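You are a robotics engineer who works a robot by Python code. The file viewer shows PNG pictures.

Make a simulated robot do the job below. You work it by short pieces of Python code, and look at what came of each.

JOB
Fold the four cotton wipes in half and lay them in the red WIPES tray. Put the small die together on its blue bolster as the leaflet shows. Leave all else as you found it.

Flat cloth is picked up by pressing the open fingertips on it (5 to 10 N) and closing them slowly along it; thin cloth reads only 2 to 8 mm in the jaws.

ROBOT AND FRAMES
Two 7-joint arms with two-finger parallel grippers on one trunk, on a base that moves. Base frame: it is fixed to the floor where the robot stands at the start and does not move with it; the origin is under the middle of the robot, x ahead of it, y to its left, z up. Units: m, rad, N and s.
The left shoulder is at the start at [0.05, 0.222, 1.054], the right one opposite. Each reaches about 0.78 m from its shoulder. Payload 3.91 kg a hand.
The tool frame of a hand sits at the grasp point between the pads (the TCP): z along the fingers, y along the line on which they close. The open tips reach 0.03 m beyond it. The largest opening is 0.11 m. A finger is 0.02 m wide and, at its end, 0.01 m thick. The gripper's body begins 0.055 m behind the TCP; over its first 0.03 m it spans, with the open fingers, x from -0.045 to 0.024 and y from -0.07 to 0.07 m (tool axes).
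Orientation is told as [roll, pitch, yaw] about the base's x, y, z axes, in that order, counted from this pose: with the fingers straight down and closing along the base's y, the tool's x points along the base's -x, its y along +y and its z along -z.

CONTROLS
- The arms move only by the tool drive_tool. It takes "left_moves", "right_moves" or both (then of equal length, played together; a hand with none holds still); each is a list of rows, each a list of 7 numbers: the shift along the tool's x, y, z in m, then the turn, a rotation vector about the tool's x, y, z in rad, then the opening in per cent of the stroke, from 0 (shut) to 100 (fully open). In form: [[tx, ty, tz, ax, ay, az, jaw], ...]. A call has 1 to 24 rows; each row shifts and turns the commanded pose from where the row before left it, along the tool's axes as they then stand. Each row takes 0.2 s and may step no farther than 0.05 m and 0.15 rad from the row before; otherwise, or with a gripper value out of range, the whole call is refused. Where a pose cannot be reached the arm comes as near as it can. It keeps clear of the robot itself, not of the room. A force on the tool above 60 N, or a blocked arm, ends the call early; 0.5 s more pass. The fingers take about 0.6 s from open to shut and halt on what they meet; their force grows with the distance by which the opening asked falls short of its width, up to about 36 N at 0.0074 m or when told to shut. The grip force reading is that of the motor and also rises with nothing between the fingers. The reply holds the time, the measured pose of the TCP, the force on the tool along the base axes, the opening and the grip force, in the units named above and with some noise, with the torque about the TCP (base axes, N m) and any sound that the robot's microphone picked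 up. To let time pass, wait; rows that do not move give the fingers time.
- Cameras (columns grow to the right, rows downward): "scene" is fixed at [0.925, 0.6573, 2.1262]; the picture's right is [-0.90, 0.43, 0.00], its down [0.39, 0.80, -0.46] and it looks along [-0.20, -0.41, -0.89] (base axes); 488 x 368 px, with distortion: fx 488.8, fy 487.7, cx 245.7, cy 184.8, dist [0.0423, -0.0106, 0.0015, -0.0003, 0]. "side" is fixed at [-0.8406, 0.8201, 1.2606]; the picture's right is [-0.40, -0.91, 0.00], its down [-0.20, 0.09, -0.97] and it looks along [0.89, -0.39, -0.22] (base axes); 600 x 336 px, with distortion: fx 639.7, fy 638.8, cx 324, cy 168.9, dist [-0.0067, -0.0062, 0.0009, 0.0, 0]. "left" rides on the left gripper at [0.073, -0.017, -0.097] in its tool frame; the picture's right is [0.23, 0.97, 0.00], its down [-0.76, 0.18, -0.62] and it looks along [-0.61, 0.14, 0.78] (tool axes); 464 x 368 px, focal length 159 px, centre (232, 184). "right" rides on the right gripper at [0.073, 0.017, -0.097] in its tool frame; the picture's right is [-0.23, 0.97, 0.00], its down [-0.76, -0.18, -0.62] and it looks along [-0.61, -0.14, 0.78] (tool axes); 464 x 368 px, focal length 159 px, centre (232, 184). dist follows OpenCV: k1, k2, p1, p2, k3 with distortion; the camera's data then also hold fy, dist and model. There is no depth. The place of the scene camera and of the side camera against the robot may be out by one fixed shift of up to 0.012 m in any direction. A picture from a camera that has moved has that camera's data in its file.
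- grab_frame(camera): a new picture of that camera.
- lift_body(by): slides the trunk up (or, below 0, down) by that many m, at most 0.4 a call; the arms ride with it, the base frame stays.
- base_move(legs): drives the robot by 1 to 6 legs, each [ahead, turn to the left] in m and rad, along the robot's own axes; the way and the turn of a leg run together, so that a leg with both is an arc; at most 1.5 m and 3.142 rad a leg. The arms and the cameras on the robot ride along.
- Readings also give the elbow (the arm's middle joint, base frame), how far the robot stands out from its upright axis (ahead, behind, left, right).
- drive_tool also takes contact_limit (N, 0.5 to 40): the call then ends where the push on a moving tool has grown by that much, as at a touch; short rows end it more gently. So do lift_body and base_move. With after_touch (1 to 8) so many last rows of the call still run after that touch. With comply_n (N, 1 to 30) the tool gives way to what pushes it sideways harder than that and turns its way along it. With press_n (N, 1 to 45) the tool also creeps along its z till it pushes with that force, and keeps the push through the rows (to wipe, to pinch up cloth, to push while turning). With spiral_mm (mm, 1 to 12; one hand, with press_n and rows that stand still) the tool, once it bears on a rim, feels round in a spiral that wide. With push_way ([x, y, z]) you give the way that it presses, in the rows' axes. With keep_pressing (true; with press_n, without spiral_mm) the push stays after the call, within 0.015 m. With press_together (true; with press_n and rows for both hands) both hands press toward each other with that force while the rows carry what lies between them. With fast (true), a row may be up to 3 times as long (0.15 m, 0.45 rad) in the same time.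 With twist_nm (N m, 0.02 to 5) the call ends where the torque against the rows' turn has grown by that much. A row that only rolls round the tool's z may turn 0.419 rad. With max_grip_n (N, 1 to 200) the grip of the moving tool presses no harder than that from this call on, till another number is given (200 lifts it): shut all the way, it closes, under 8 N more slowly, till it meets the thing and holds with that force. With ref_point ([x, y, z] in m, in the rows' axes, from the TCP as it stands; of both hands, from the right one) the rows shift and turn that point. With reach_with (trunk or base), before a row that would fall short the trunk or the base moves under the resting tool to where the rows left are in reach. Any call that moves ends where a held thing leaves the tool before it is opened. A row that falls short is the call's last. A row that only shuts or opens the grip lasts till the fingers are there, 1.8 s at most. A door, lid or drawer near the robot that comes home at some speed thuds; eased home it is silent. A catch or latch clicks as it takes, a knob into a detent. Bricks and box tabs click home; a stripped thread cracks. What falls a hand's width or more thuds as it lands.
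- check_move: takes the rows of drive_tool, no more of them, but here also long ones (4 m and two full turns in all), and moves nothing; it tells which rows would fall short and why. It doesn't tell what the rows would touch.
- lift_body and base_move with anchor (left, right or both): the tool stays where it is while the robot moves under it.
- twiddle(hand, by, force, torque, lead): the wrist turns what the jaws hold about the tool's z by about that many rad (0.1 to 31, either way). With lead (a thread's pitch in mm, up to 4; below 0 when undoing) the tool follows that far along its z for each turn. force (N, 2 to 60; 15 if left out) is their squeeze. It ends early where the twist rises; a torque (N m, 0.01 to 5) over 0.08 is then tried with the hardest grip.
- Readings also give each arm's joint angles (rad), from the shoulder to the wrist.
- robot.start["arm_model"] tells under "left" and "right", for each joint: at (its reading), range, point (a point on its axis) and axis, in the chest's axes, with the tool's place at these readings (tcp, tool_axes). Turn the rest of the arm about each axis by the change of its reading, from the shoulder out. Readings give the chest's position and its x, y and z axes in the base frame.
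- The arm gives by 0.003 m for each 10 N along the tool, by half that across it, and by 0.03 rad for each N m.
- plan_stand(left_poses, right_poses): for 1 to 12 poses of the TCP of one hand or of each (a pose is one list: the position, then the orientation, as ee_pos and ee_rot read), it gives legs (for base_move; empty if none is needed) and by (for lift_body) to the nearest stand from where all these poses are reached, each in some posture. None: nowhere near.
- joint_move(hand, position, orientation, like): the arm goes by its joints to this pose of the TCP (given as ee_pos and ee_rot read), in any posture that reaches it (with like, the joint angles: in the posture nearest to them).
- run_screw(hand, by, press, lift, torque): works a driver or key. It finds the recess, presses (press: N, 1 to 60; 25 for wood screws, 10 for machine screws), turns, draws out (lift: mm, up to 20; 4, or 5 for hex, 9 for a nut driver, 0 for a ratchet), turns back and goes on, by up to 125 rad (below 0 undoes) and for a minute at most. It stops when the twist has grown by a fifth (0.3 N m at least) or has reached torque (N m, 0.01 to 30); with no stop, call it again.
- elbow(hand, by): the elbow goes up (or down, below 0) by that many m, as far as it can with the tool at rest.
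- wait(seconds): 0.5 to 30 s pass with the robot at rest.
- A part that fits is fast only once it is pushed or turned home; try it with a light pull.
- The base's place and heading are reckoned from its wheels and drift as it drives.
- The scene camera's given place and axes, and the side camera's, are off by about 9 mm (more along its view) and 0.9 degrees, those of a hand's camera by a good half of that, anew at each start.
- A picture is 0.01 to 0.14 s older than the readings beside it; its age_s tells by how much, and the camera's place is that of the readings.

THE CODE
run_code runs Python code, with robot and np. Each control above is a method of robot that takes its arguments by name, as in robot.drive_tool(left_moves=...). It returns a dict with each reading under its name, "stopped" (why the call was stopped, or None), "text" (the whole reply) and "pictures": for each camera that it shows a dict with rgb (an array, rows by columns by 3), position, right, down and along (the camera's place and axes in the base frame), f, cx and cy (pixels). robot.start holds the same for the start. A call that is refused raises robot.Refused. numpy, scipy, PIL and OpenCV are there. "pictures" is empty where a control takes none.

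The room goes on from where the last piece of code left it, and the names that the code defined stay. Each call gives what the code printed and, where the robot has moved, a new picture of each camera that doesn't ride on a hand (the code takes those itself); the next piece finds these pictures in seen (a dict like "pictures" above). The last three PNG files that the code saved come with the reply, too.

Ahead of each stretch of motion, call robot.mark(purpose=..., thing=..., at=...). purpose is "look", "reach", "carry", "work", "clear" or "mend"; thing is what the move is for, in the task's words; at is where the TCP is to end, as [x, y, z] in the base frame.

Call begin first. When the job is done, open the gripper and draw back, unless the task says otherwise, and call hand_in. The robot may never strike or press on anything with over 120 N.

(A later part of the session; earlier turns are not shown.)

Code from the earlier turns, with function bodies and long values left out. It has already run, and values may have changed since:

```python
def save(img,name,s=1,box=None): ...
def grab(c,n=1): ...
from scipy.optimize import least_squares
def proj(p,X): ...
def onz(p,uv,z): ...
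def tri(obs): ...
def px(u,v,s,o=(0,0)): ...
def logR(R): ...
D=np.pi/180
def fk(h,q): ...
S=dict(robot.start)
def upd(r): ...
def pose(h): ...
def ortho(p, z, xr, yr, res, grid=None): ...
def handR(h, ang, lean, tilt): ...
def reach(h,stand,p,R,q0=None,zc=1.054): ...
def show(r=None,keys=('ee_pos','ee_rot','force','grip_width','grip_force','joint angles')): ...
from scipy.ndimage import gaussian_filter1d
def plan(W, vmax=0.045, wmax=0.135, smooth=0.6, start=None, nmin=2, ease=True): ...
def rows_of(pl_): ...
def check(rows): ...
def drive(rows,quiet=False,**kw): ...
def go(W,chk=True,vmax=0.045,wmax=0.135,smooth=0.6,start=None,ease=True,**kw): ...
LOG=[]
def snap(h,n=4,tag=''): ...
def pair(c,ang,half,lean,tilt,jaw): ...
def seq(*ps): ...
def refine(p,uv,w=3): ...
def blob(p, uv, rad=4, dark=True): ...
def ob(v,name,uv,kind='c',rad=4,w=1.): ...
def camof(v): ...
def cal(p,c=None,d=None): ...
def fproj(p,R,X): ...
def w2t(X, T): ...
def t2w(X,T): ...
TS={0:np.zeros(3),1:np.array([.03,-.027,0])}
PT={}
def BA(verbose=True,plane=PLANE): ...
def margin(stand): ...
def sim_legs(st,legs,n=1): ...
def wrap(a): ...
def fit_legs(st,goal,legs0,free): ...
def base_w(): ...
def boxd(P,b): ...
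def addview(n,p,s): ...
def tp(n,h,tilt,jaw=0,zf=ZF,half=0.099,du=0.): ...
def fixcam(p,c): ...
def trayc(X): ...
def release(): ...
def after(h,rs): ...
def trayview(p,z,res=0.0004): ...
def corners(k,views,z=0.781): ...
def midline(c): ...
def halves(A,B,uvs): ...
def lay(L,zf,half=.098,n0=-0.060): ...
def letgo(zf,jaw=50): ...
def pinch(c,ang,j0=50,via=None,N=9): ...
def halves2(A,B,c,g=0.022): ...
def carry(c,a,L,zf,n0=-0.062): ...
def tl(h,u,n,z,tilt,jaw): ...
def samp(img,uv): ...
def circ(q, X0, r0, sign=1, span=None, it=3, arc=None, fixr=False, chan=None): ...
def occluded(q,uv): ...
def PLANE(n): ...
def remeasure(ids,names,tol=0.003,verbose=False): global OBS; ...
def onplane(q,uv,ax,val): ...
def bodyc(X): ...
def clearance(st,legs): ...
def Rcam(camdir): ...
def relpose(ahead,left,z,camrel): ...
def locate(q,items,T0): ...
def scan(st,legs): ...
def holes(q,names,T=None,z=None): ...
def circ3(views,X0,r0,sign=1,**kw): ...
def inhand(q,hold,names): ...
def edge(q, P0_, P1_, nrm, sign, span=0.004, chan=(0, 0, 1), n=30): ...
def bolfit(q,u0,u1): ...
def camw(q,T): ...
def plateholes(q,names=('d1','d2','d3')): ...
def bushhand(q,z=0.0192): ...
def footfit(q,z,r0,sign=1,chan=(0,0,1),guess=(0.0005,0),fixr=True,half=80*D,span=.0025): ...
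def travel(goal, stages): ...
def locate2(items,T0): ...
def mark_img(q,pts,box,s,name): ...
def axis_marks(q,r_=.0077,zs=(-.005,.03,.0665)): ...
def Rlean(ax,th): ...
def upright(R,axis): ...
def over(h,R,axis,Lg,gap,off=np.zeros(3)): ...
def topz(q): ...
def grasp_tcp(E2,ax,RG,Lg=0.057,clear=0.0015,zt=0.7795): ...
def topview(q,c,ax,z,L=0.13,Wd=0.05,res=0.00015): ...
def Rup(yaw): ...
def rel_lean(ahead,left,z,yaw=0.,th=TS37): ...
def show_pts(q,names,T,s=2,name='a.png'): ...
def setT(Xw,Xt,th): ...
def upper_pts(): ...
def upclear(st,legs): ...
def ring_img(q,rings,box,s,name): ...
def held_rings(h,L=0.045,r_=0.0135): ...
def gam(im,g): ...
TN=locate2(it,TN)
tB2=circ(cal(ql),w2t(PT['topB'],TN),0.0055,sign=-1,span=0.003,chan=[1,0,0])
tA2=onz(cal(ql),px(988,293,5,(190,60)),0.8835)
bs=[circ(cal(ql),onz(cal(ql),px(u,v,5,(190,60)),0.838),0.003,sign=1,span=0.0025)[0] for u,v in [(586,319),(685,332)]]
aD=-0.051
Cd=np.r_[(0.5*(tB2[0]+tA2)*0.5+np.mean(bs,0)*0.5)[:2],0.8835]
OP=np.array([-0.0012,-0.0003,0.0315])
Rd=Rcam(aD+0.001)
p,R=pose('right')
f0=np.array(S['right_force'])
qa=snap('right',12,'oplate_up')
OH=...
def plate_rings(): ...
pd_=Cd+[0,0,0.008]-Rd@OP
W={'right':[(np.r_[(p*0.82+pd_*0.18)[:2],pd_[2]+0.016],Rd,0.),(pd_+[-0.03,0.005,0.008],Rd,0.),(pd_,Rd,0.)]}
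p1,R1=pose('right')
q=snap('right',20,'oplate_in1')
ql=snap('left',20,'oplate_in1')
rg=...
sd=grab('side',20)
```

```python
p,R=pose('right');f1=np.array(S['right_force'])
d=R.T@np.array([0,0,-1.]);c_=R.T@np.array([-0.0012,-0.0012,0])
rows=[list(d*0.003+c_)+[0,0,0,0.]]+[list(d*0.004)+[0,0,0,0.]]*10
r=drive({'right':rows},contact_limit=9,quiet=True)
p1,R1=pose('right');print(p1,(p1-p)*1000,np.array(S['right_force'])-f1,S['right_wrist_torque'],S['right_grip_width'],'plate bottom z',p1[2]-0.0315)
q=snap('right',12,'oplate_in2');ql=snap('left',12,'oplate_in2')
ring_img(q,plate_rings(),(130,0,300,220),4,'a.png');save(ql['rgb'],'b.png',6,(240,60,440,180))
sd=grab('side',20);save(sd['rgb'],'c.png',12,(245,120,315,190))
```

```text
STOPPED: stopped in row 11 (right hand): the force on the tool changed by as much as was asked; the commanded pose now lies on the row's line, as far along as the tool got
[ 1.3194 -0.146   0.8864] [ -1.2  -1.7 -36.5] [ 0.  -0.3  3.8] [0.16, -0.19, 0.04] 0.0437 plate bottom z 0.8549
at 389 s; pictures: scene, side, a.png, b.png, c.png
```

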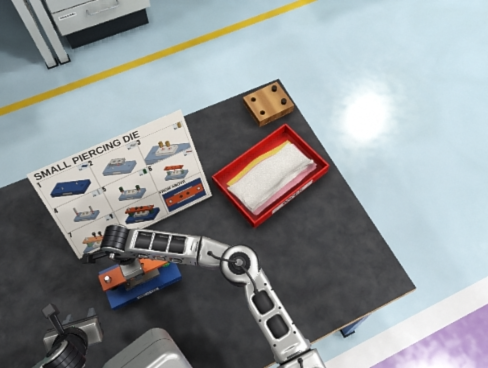

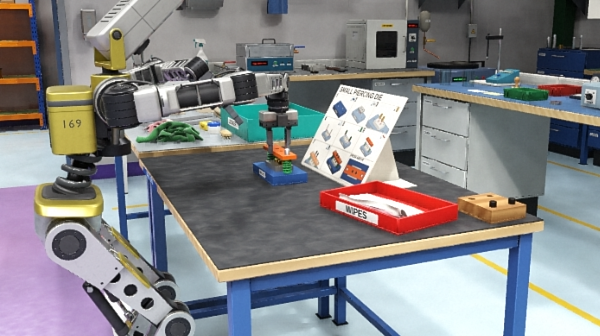

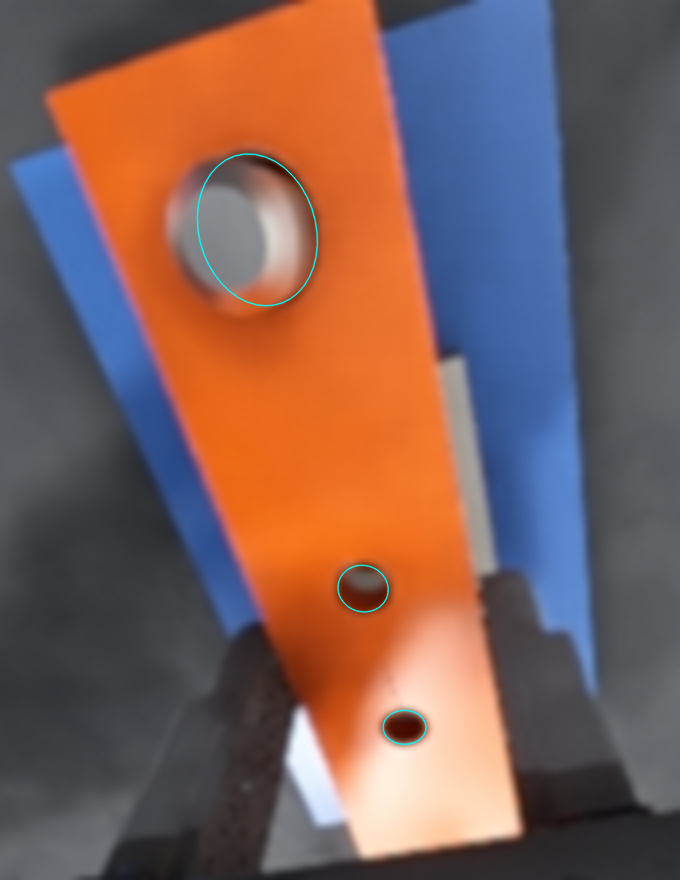

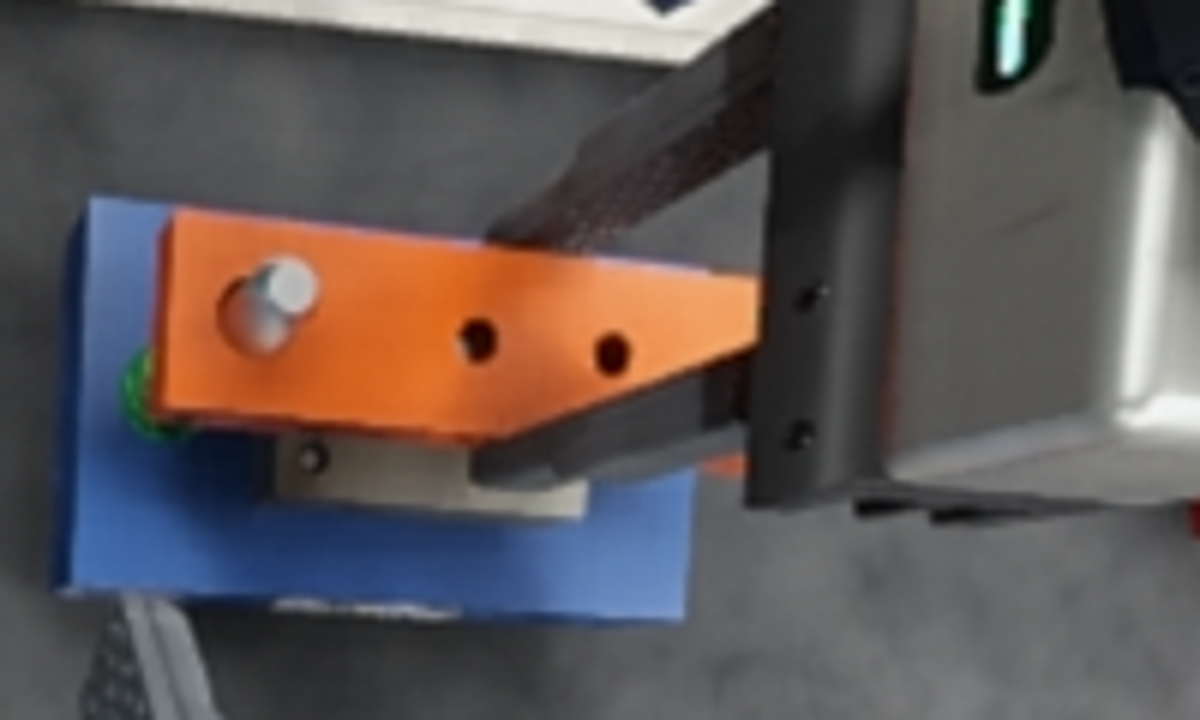

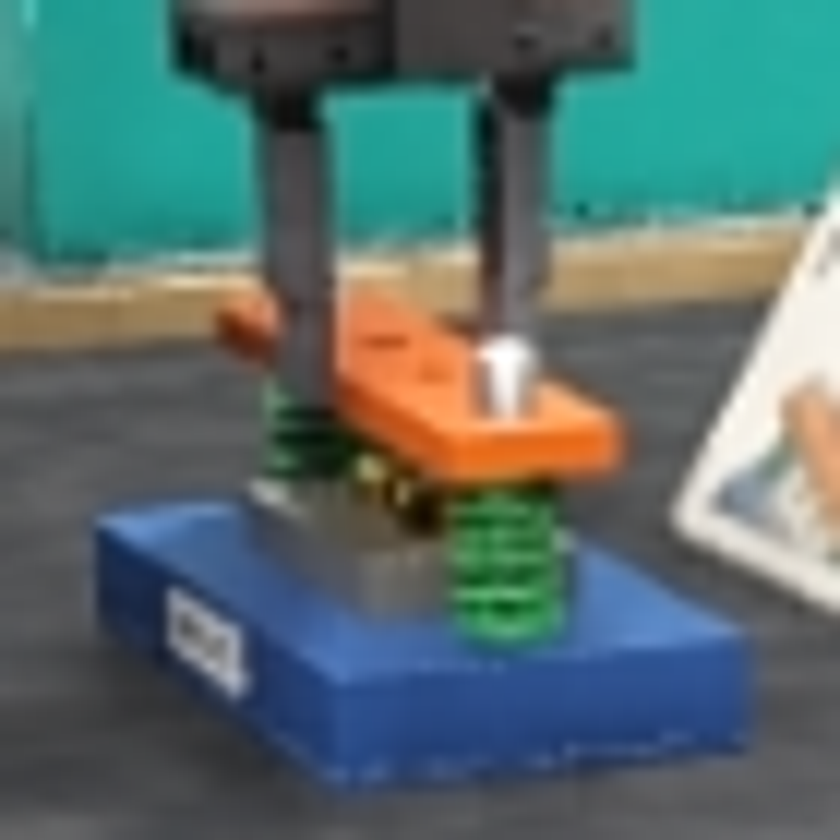

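```python
p,R=pose('right');pl,Rl=pose('left')
pRt,RRt=relpose(.42,-.18,0.95,90*D);pLt,RLt=relpose(.42,.17,0.95,-90*D)
robot.mark(purpose='clear',thing='orange plate on the springs',at=pRt.tolist())
r=drive({'right':[[0,0,0,0,0,0,56.]]*2},quiet=True);print(S['right_grip_width'],S['right_force'])
W={'right':[(p+[0,0,0.062],R,56.),(pRt,RRt,32.)],'left':[(pl,Rl,36.),(pLt,RLt,32.)]}
for pp,RR,j in plan(W,smooth=0.4)['right'][:5]: print(t2w(pp+RR[:,2]*0.03,TN).round(3),j)
r=go(W,smooth=0.4,quiet=True)
ql=snap('left',12,'oplate_done');q=snap('right',12,'oplate_done')
save(ql['rgb'],'a.png',2);sd=grab('side',20);save(sd['rgb'],'b.png',12,(245,120,315,190))
st=base_w();goal=np.array([0.0,0.04,-27*D])
legs=fit_legs(st,goal,[[-.30,-89*D],[.92,0],[.74,90*D],[.42,63*D]],[(1,0),(2,0),(3,0),(3,1)]);print(np.round(legs,3),clearance(st,legs),scan(st,legs),upclear(st,legs));print(sim_legs(st,legs))
```

```text
0.0616 [-1.1, -0.5, 1.6]
[1.018 0.171 0.857] 56.0
[1.018 0.171 0.883] 56.0
[1.013 0.174 0.915] 55.576029207149325
[0.996 0.182 0.919] 53.50795646968009
[0.978 0.192 0.919] 51.43988373221085
[[-0.3   -1.553]
 [ 0.925  0.   ]
 [ 0.764  1.571]
 [ 0.445  1.1  ]] {'hip': np.float64(0.157), 'knee': np.float64(0.17), 'low': np.float64(0.14)} (array([0.216, 0.265, 0.265, 0.222, 0.145, 0.304, 0.18 , 0.153, 0.153, 0.196, 0.242, 0.3  , 0.356, 0.292, 0.219, 0.142, 0.068]), np.float64(0.355)) {'leaflet': np.float64(0.164), 'bench': np.float64(0.854)}
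[[ 0.9977  0.6969 -1.5885]
 [ 1.1908  0.8867 -3.1418]
 [ 0.2659  0.8869 -3.1418]
 [-0.2208  0.4003 -1.571 ]
 [ 0.      0.04   -0.4712]]
at 393 s; pictures: scene, side, a.png, b.png
```

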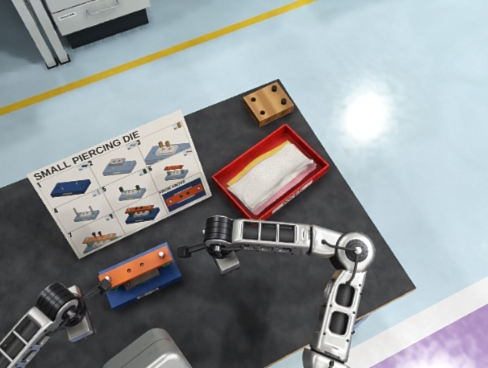

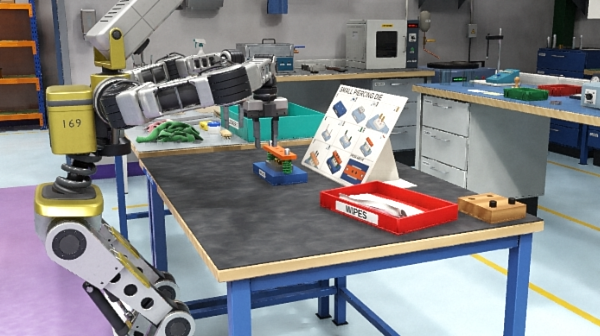

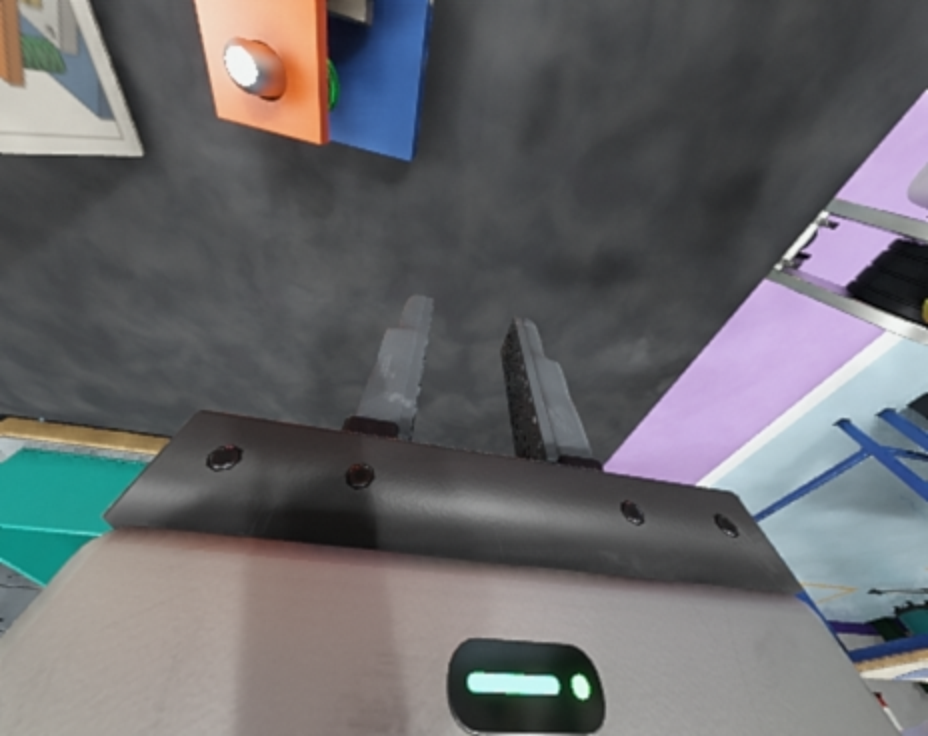

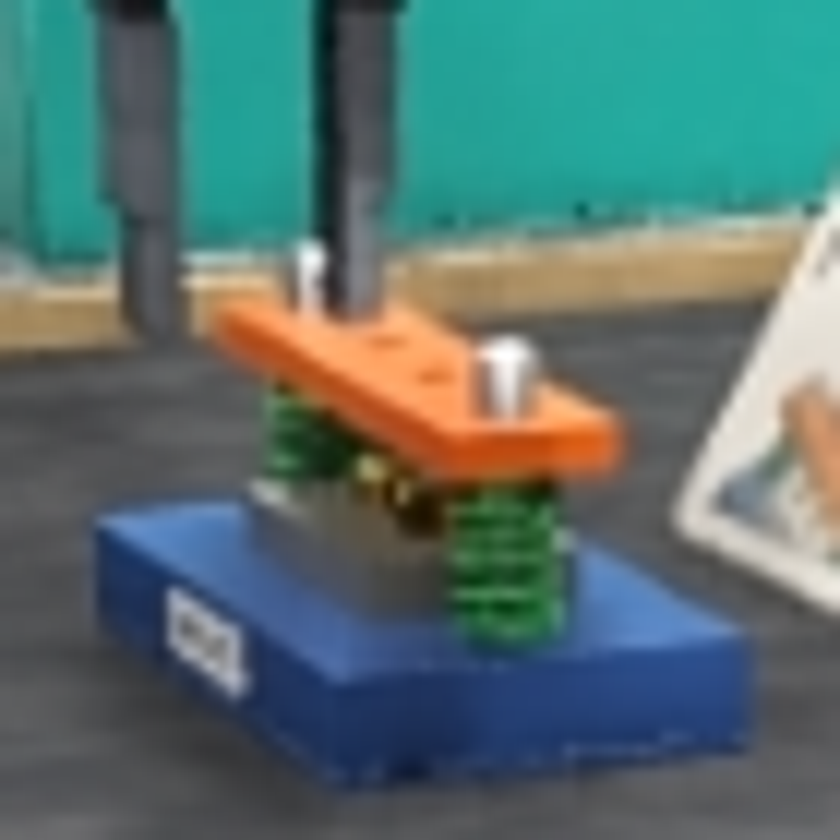

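```python
goal=np.array([-0.01,0.04,-30*D])
legs=fit_legs(st,goal,[[-.30,-89*D],[.90,0],[.74,90*D],[.42,60*D]],[(1,0),(2,0),(3,0),(3,1)]);print(np.round(legs,3),scan(st,legs)[0].min())
robot.mark(purpose='reach',thing='the two punches in the wooden holder',at=w2t([0.392,-0.157,0.845],TN).tolist())
r=upd(robot.base_move(legs=legs[:3]));print(r['stopped'],base_w())
ql=snap('left',6,'T10a')
show_pts(ql,['tab_nr','tab_nl','blk_fl','blk_fr','blk_nl','blk_nr','pun1','pun2','tray_nr','tray_nl','leaf_br'],TN,2.5)
```

```text
[[-0.3   -1.553]
 [ 0.918  0.   ]
 [ 0.768  1.571]
 [ 0.433  1.047]] 0.073
None [-0.1649  0.3152 -1.5615]
at 405 s; pictures: scene, side, a.png
```

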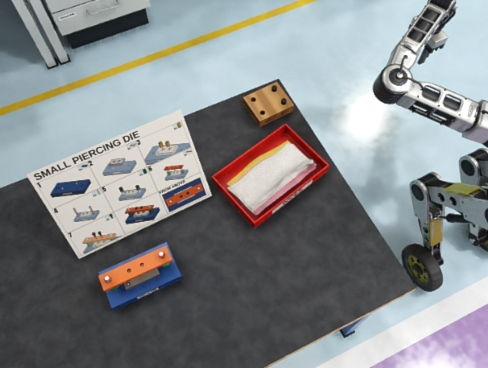

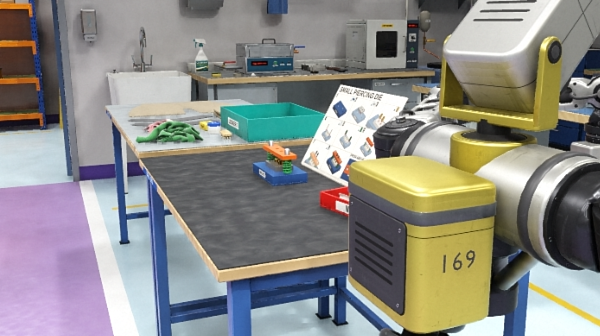

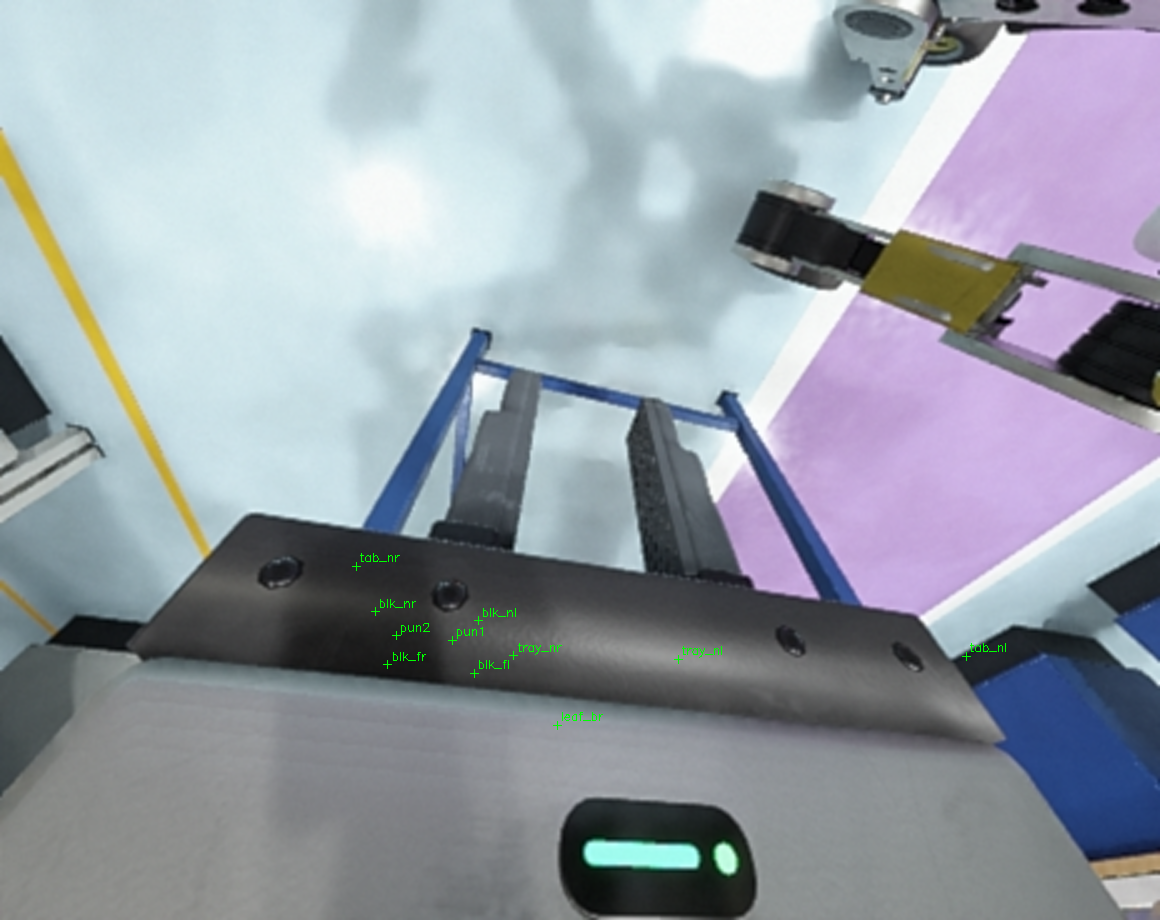

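```python
c=cal(ql)
f1_=onz(c,px(482,330,2.5),0.003);f2_=onz(c,px(728,393,2.5),0.003);print(t2w(f1_,TN),t2w(f2_,TN),np.linalg.norm(f1_-f2_))
y1=onz(c,px(3,145,2.5),0);y2=onz(c,px(204,552,2.5),0);th=np.arctan2(*(y2-y1)[[1,0]]);th2=np.arctan2(*(f2_-f1_)[[1,0]])-np.pi/2;print(th,th2)
TN=setT(np.array([0.35,0.131,0.003]),(f1_+f2_)/2,(th+th2)/2);st=base_w();print(TN,st)
best=None
for gx,gy,gt in [(-0.01,0.04,-30),(-0.02,0.02,-35)]:
    legs=fit_legs(st,np.array([gx,gy,gt*D]),[[0.05,0],[.33,60*D]],[(0,0),(1,0),(1,1)]);print(np.round(legs,3),clearance(st,legs),scan(st,legs))
```

```text
[ 0.379  -0.2865  0.003 ] [0.3914 0.4366 0.003 ] 0.7232633088092809
-0.0740262075581697 -0.061661764514280515
[ 0.3369 -0.3752 -0.0678] [-0.2056  0.3583 -1.5382]
[[-0.008  0.   ]
 [ 0.398  1.015]] {'hip': np.float64(0.307), 'knee': np.float64(0.227), 'low': np.float64(0.202)} (array([0.334, 0.334, 0.334, 0.334, 0.334, 0.275, 0.209, 0.14 , 0.073]), np.float64(0.365))
[[-0.005  0.   ]
 [ 0.404  0.927]] {'hip': np.float64(0.305), 'knee': np.float64(0.224), 'low': np.float64(0.2)} (array([0.334, 0.334, 0.334, 0.334, 0.334, 0.279, 0.215, 0.146, 0.077]), np.float64(0.375))
at 405 s; pictures: none, as the robot has not moved
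```

```python
r=upd(robot.base_move(legs=[[0.395,1.015]]));print(r['stopped'],base_w())
ql=snap('left',12,'T10b');q=snap('right',12,'T10b')
names=['tab_nr','blk_fl','blk_fr','blk_nl','blk_nr','pun1','pun2','tray_nr','tray_nl','tray_fr','tray_fl']
show_pts(ql,names,TN,2.5);show_pts(q,names,TN,2.5,'b.png')
```

```text
None [-0.0084  0.0356 -0.5502]
at 408 s; pictures: scene, side, a.png, b.png
```

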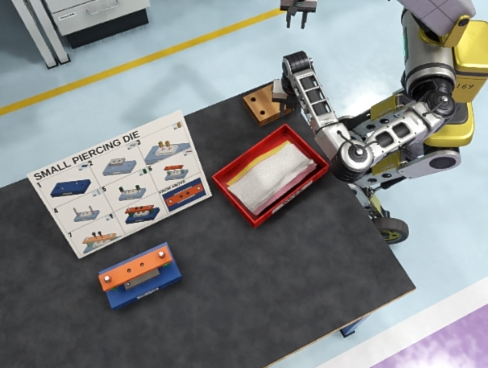

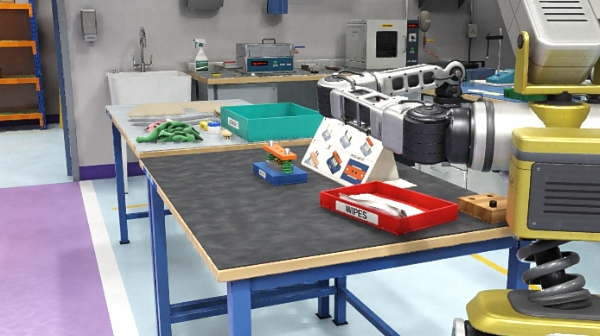

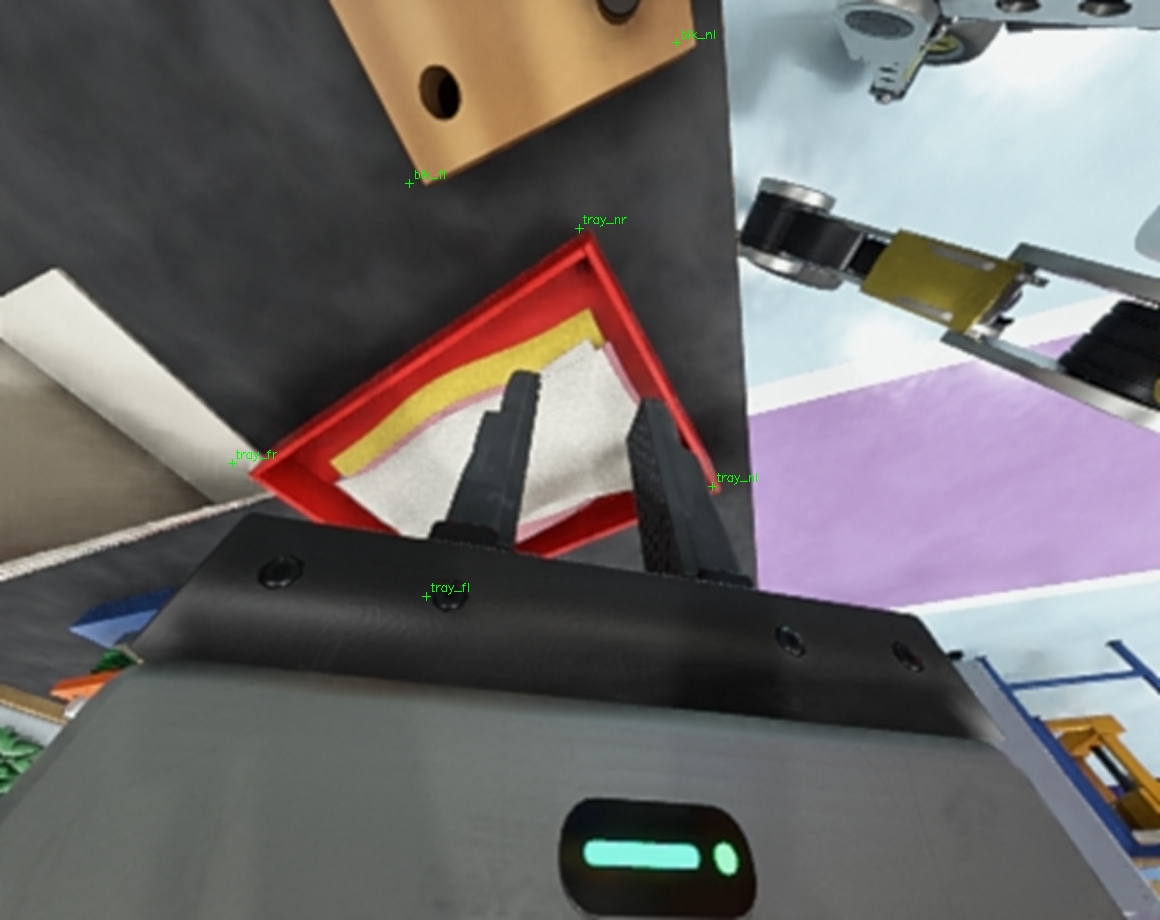

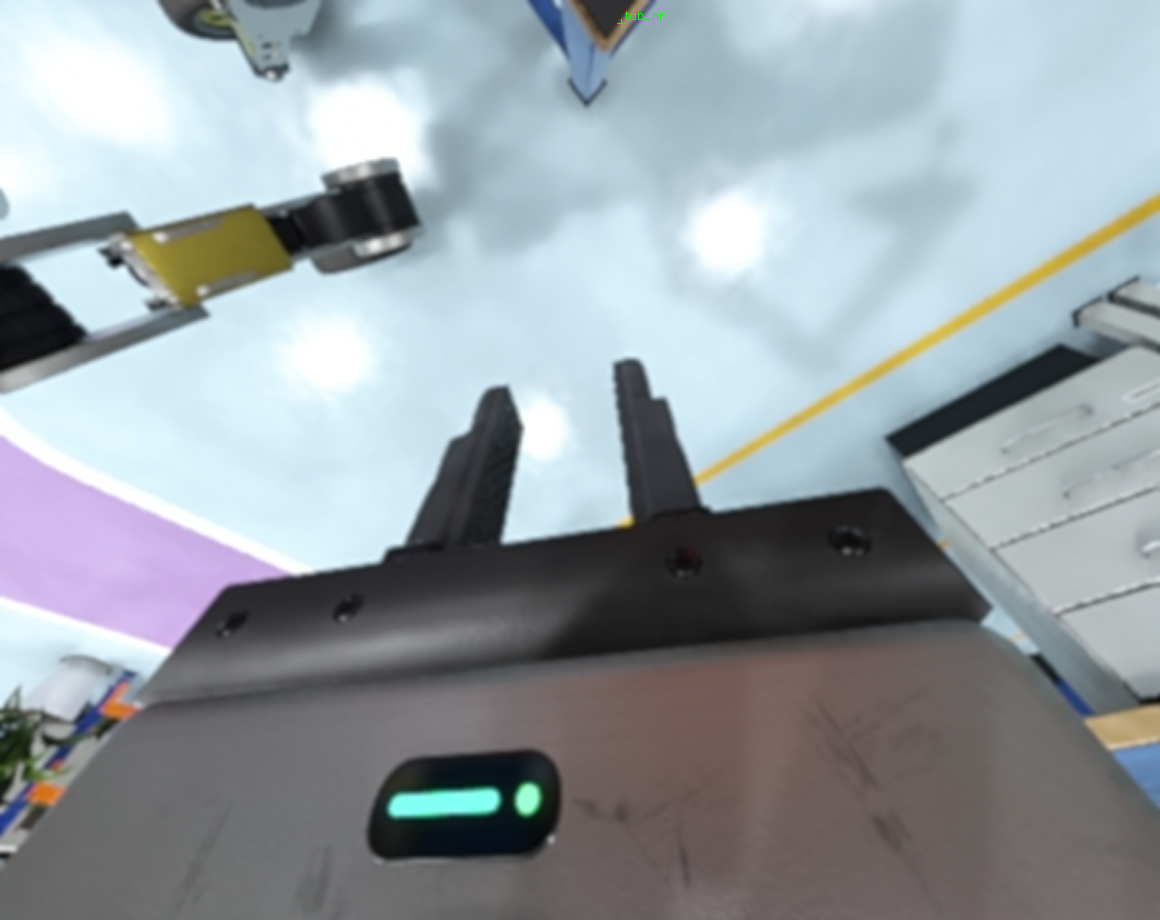

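```python
TN=locate2([(ql,PT['blk_fl'],px(427,185,2.5)),(ql,PT['blk_nl'],px(694,45,2.5)),(q,PT['tab_nr'],px(603,37,2.5))],TN);print(base_w())
P1=w2t(PT['pun1'],TN);P2=w2t(PT['pun2'],TN);Rl=Rcam(S['robot x, y, heading'][2]-90*D)
ph=np.r_[P1[:2],0.875]
robot.mark(purpose='reach',thing='first punch',at=[P1[0],P1[1],0.845])
r=go({'left':[(ph+[0,0.01,0.025],Rl,32.),(ph,Rl,32.)]},vmax=0.035,quiet=True)
qh=snap('left',20,'pun_hov')
ring_img(qh,[(P1,[0,0,1],0.007,(0,255,0)),(P2,[0,0,1],0.007,(0,255,0))],(170,30,340,190),7,'a.png')
sd=grab('side',20);save(sd['rgb'],'b.png',10,(450,165,530,235))
```

```text
T [ 0.3309 -0.3735 -0.0722] res [-0.3 -0.8  0.8 -0.3 -0.1 -1.3]
[-0.0015  0.0308 -0.5458]
at 410 s; pictures: scene, side, a.png, b.png
```

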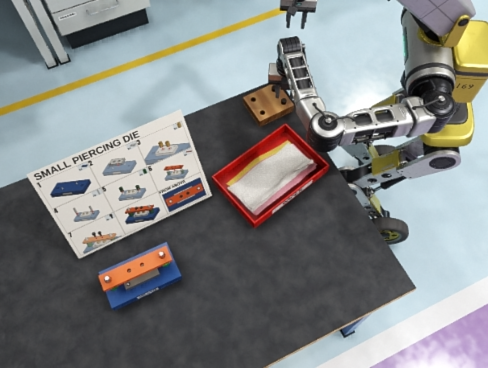

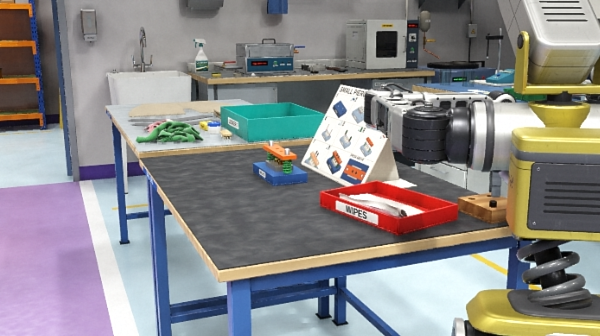

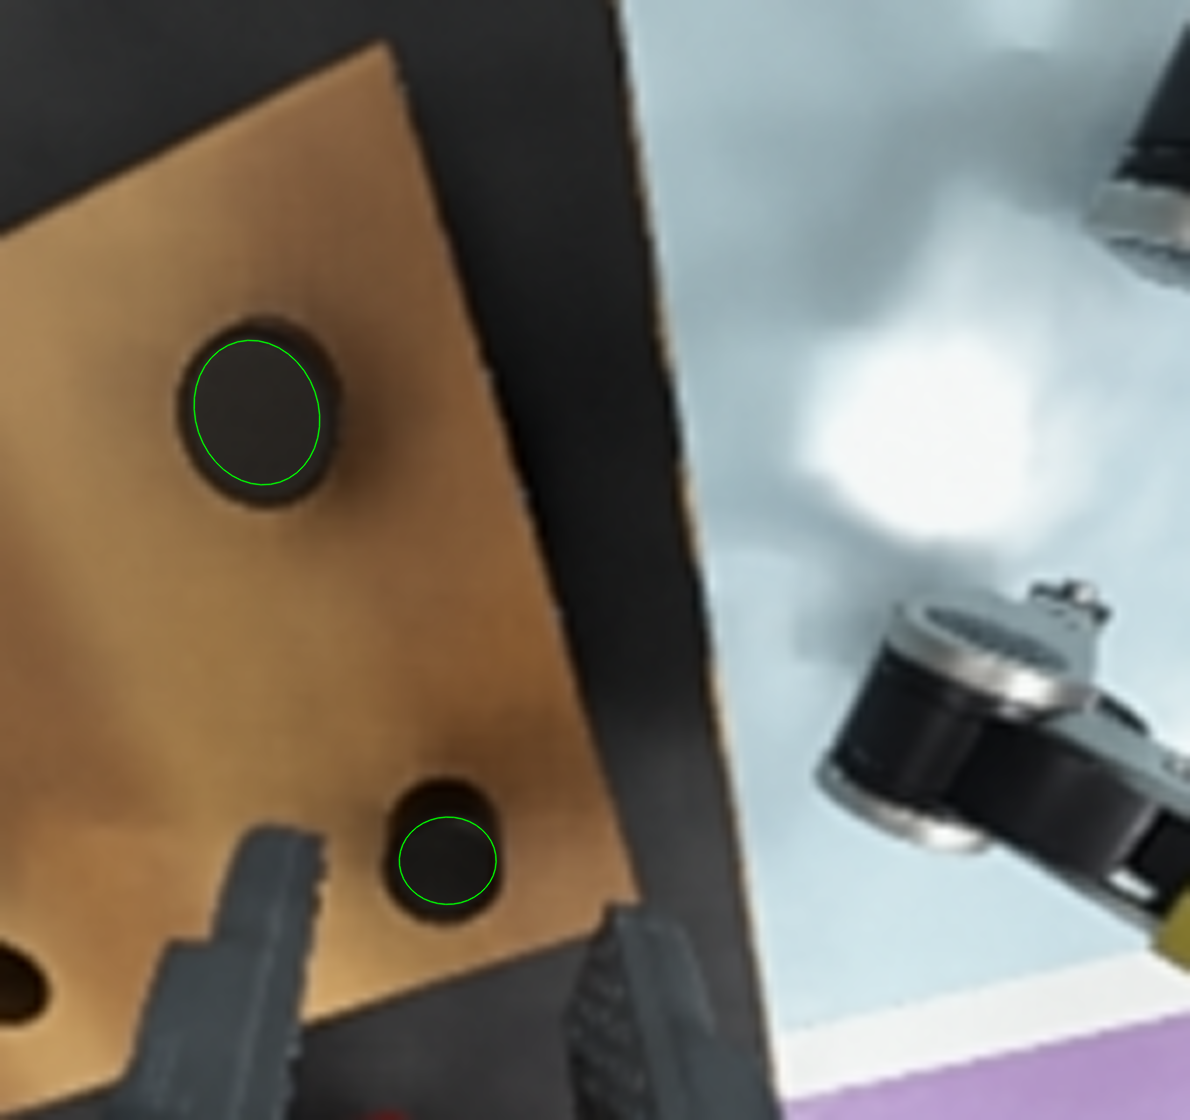

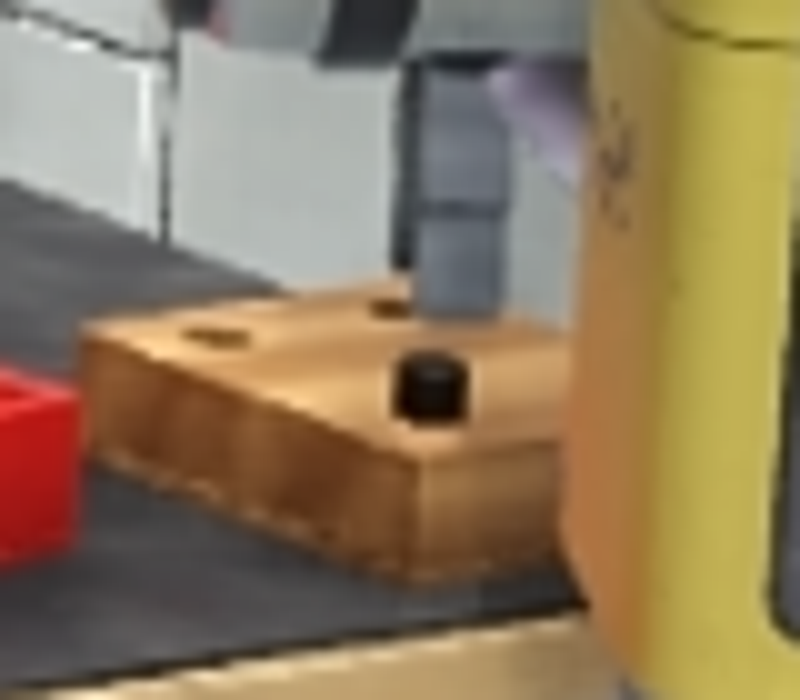

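```python
def contour_pts(q,uv0,rmax=18,n=60,chan=(1,0,0)):
    g=(q['rgb']@np.array(chan,float)).astype(np.float32);th=np.linspace(0,2*np.pi,n,endpoint=False);ds=np.linspace(3,rmax,120)
    U=uv0+np.c_[np.cos(th),np.sin(th)][:,None]*ds[None,:,None];I=samp(g,U);G=gaussian_filter1d(I,4,axis=1,order=1,mode='nearest')
    j=G.argmax(1);return U[np.arange(n),j]
def cyl_sd(q,E,c,r_,z0,z1):
    t=np.linspace(0,2*np.pi,90);C=np.c_[c[0]+r_*np.cos(t),c[1]+r_*np.sin(t)]
    uv=proj(cal(q),np.r_[np.c_[C,z0+0*t],np.c_[C,z1+0*t]])
    a=np.linspace(0,2*np.pi,180,endpoint=False);N=np.c_[np.cos(a),np.sin(a)];hh=(uv@N.T).max(0)
    return (E@N.T-hh).max(1)
def fit_heads(qs,Ps,z0=0.8135):
    Es=[[contour_pts(q_,proj(cal(q_),np.r_[P[:2],0.822])) for P in Ps] for q_ in qs]
    def f(v): return np.concatenate([cyl_sd(q_,Es[i][k],v[2+2*k:4+2*k],v[0],z0,v[1]) for i,q_ in enumerate(qs) for k in range(len(Ps))])
    s=least_squares(f,np.r_[0.0085,0.827,np.concatenate([P[:2] for P in Ps])],x_scale=.001,loss='cauchy',f_scale=.3);return s.x,np.median(np.abs(s.fun))
v,e=fit_heads([qh],[P1,P2]);print(v,e,P1,P2)
X,e=tri([(cal(qh),px(389,40,7,(170,30))),(cal(LOG[78]),proj(cal(LOG[78]),w2t(PT['blk_nr'],TS[6])))]) if False else (None,None)
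Xa,e=tri([(cal(ql),px(694,45,2.5)),(cal(qh),px(645,916,7,(170,30)))]);print(Xa,e)
```

```text
[ 0.0089  0.8257  0.6993 -0.4994  0.6979 -0.5596] 0.10193787954919031 [ 0.6984 -0.5001  0.8244] [ 0.6977 -0.5603  0.8256]
[ 0.6748 -0.4742  0.8137] [array([ 0.5, -0. ]), array([-0.4, -0. ])]
at 410 s; pictures: none, as the robot has not moved
```

```python
P1=np.r_[v[2:4],0.8265];P2=np.r_[v[4:6],0.8265]
pg=np.r_[P1[:2],0.8452]
r=go({'left':[(pg,Rl,30.)]},vmax=0.015,quiet=True);print(pose('left')[0],pg,S['left_force'])
qo=snap('left',12,'pun1_open')
r=drive({'left':[[0,0,0,0,0,0,0.]]*2},max_grip_n=200,quiet=True);print(pose('left')[0],S['left_force'],S['left_grip_width'],S['left_grip_force'])
qs=snap('left',12,'pun1_shut')
a=ring_img(qo,[(P1,[0,0,1],0.009,(0,255,0)),(P1-[0,0,0.013],[0,0,1],0.009,(0,255,0))],(190,120,280,200),8,None)
b=ring_img(qs,[(P1,[0,0,1],0.009,(0,255,0)),(P1-[0,0,0.013],[0,0,1],0.009,(0,255,0))],(190,120,280,200),8,None)
save(np.hstack([a,b]),'a.png')
```

```text
[ 0.6993 -0.4984  0.8451] [ 0.6993 -0.4994  0.8452] [-0.5, -0.7, -2.0]
[ 0.6992 -0.4989  0.8452] [-1.0, -0.9, -1.4] 0.0164 35.9
at 412 s; pictures: scene, side, a.png
```

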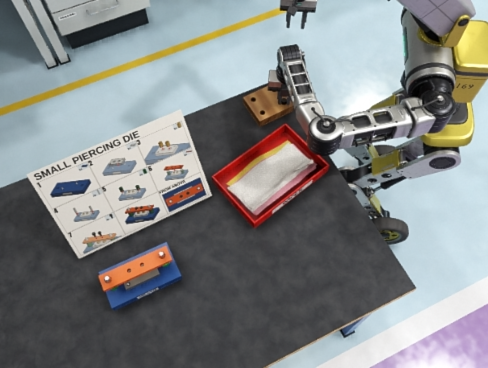

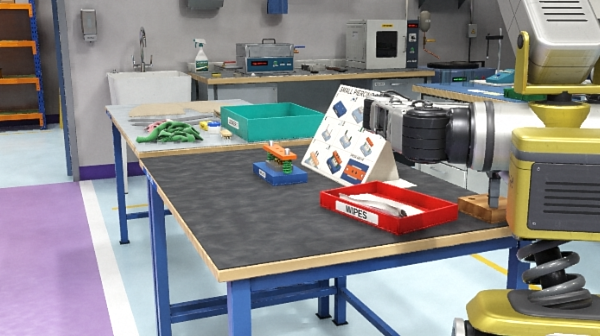

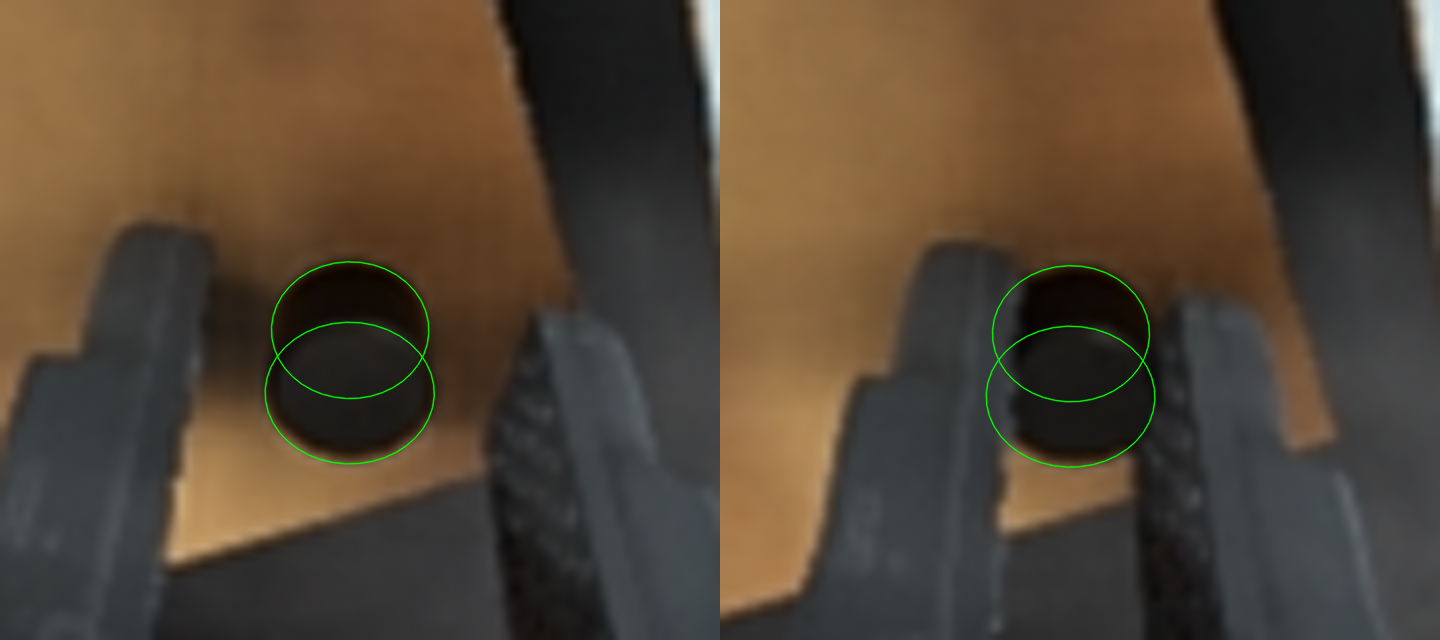

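```python
p,R=pose('left');f0=np.array(S['left_force'])
HP={'left':dict(head=R.T@(np.r_[P1[:2],0.8135]-p),axis=R.T@np.array([0,0,-1.]))};print(HP)
robot.mark(purpose='carry',thing='first punch out of the holder',at=relpose(.42,.20,0.965,0)[0].tolist())
r=go({'left':[(p+[0,0,0.05],Rl,0.)]},vmax=0.017,quiet=True);print(pose('left')[0],np.array(S['left_force'])-f0,S['left_grip_width'])
qu=snap('left',16,'pun1_up');sd=grab('side',20);save(sd['rgb'],'b.png',10,(450,150,530,230))
save(qu['rgb'],'a.png',10,(195,95,275,190))
```

```text
{'left': {'head': array([ 0.0005, -0.0003,  0.0317]), 'axis': array([0.002, 0.004, 1.   ])}}
[ 0.6994 -0.4988  0.8958] [ 0.4 -0.8 -0.9] 0.0164
at 413 s; pictures: scene, side, b.png, a.png
```

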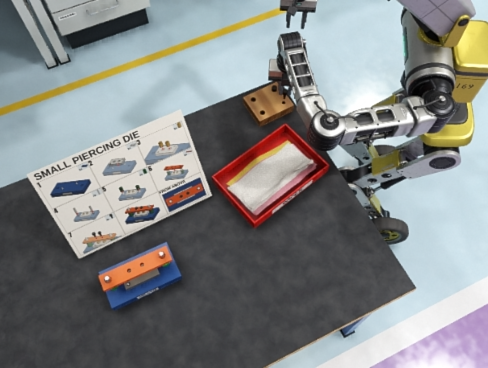

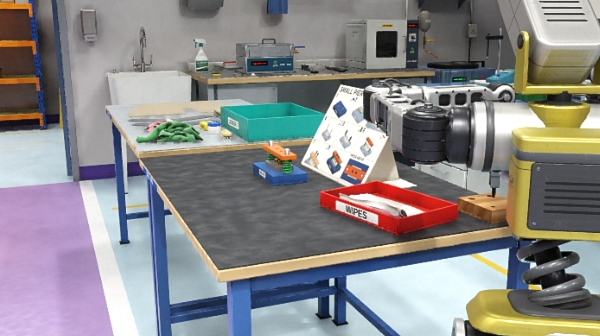

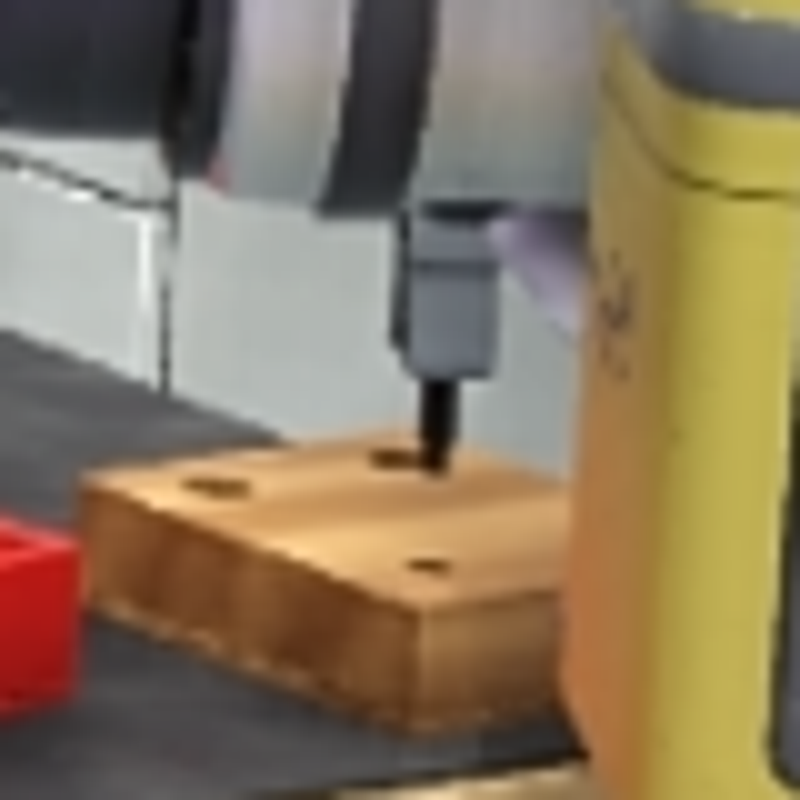

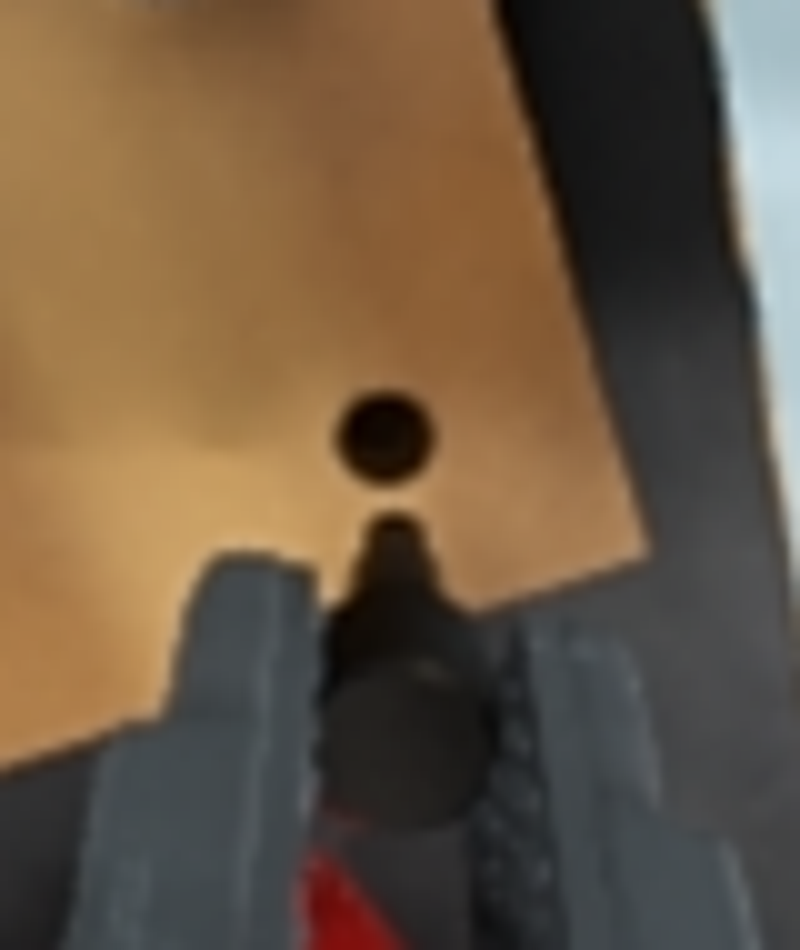

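```python
pLt,RLt=relpose(.42,.20,0.965,-90*D);Rr=Rcam(S['robot x, y, heading'][2]+90*D)
pg2=np.r_[P2[:2],0.8452];pl,Rl_=pose('left');pr,Rr_=pose('right')
W={'left':[(pl*0.25+pLt*0.75,RLt,0.),(pLt,RLt,0.),(pLt,RLt,0.)],'right':[(pr*0.7+pg2*0.3+[0,0,0.012],Rr,32.),(pg2+[0,0,0.035],Rr,32.),(pg2,Rr,30.)]}
robot.mark(purpose='reach',thing='second punch',at=pg2.tolist())
r=go(W,vmax=0.032,quiet=True);print(pose('right')[0],pg2,S['right_force'],S['left_grip_width'])
qo=snap('right',16,'pun2_open')
v2,e=fit_heads([qo],[P2]);print(v2,e,P2)
ring_img(qo,[(P2,[0,0,1],0.009,(0,255,0)),(P2-[0,0,0.013],[0,0,1],0.009,(0,255,0))],(185,120,275,200),8,'a.png')
```

```text
[ 0.6978 -0.56    0.845 ] [ 0.6979 -0.5596  0.8452] [-1.4, -0.3, 1.9] 0.0164
[ 0.0087  0.8259  0.6982 -0.5608] 0.0911981278101166 [ 0.6979 -0.5596  0.8265]
at 416 s; pictures: scene, side, a.png
```

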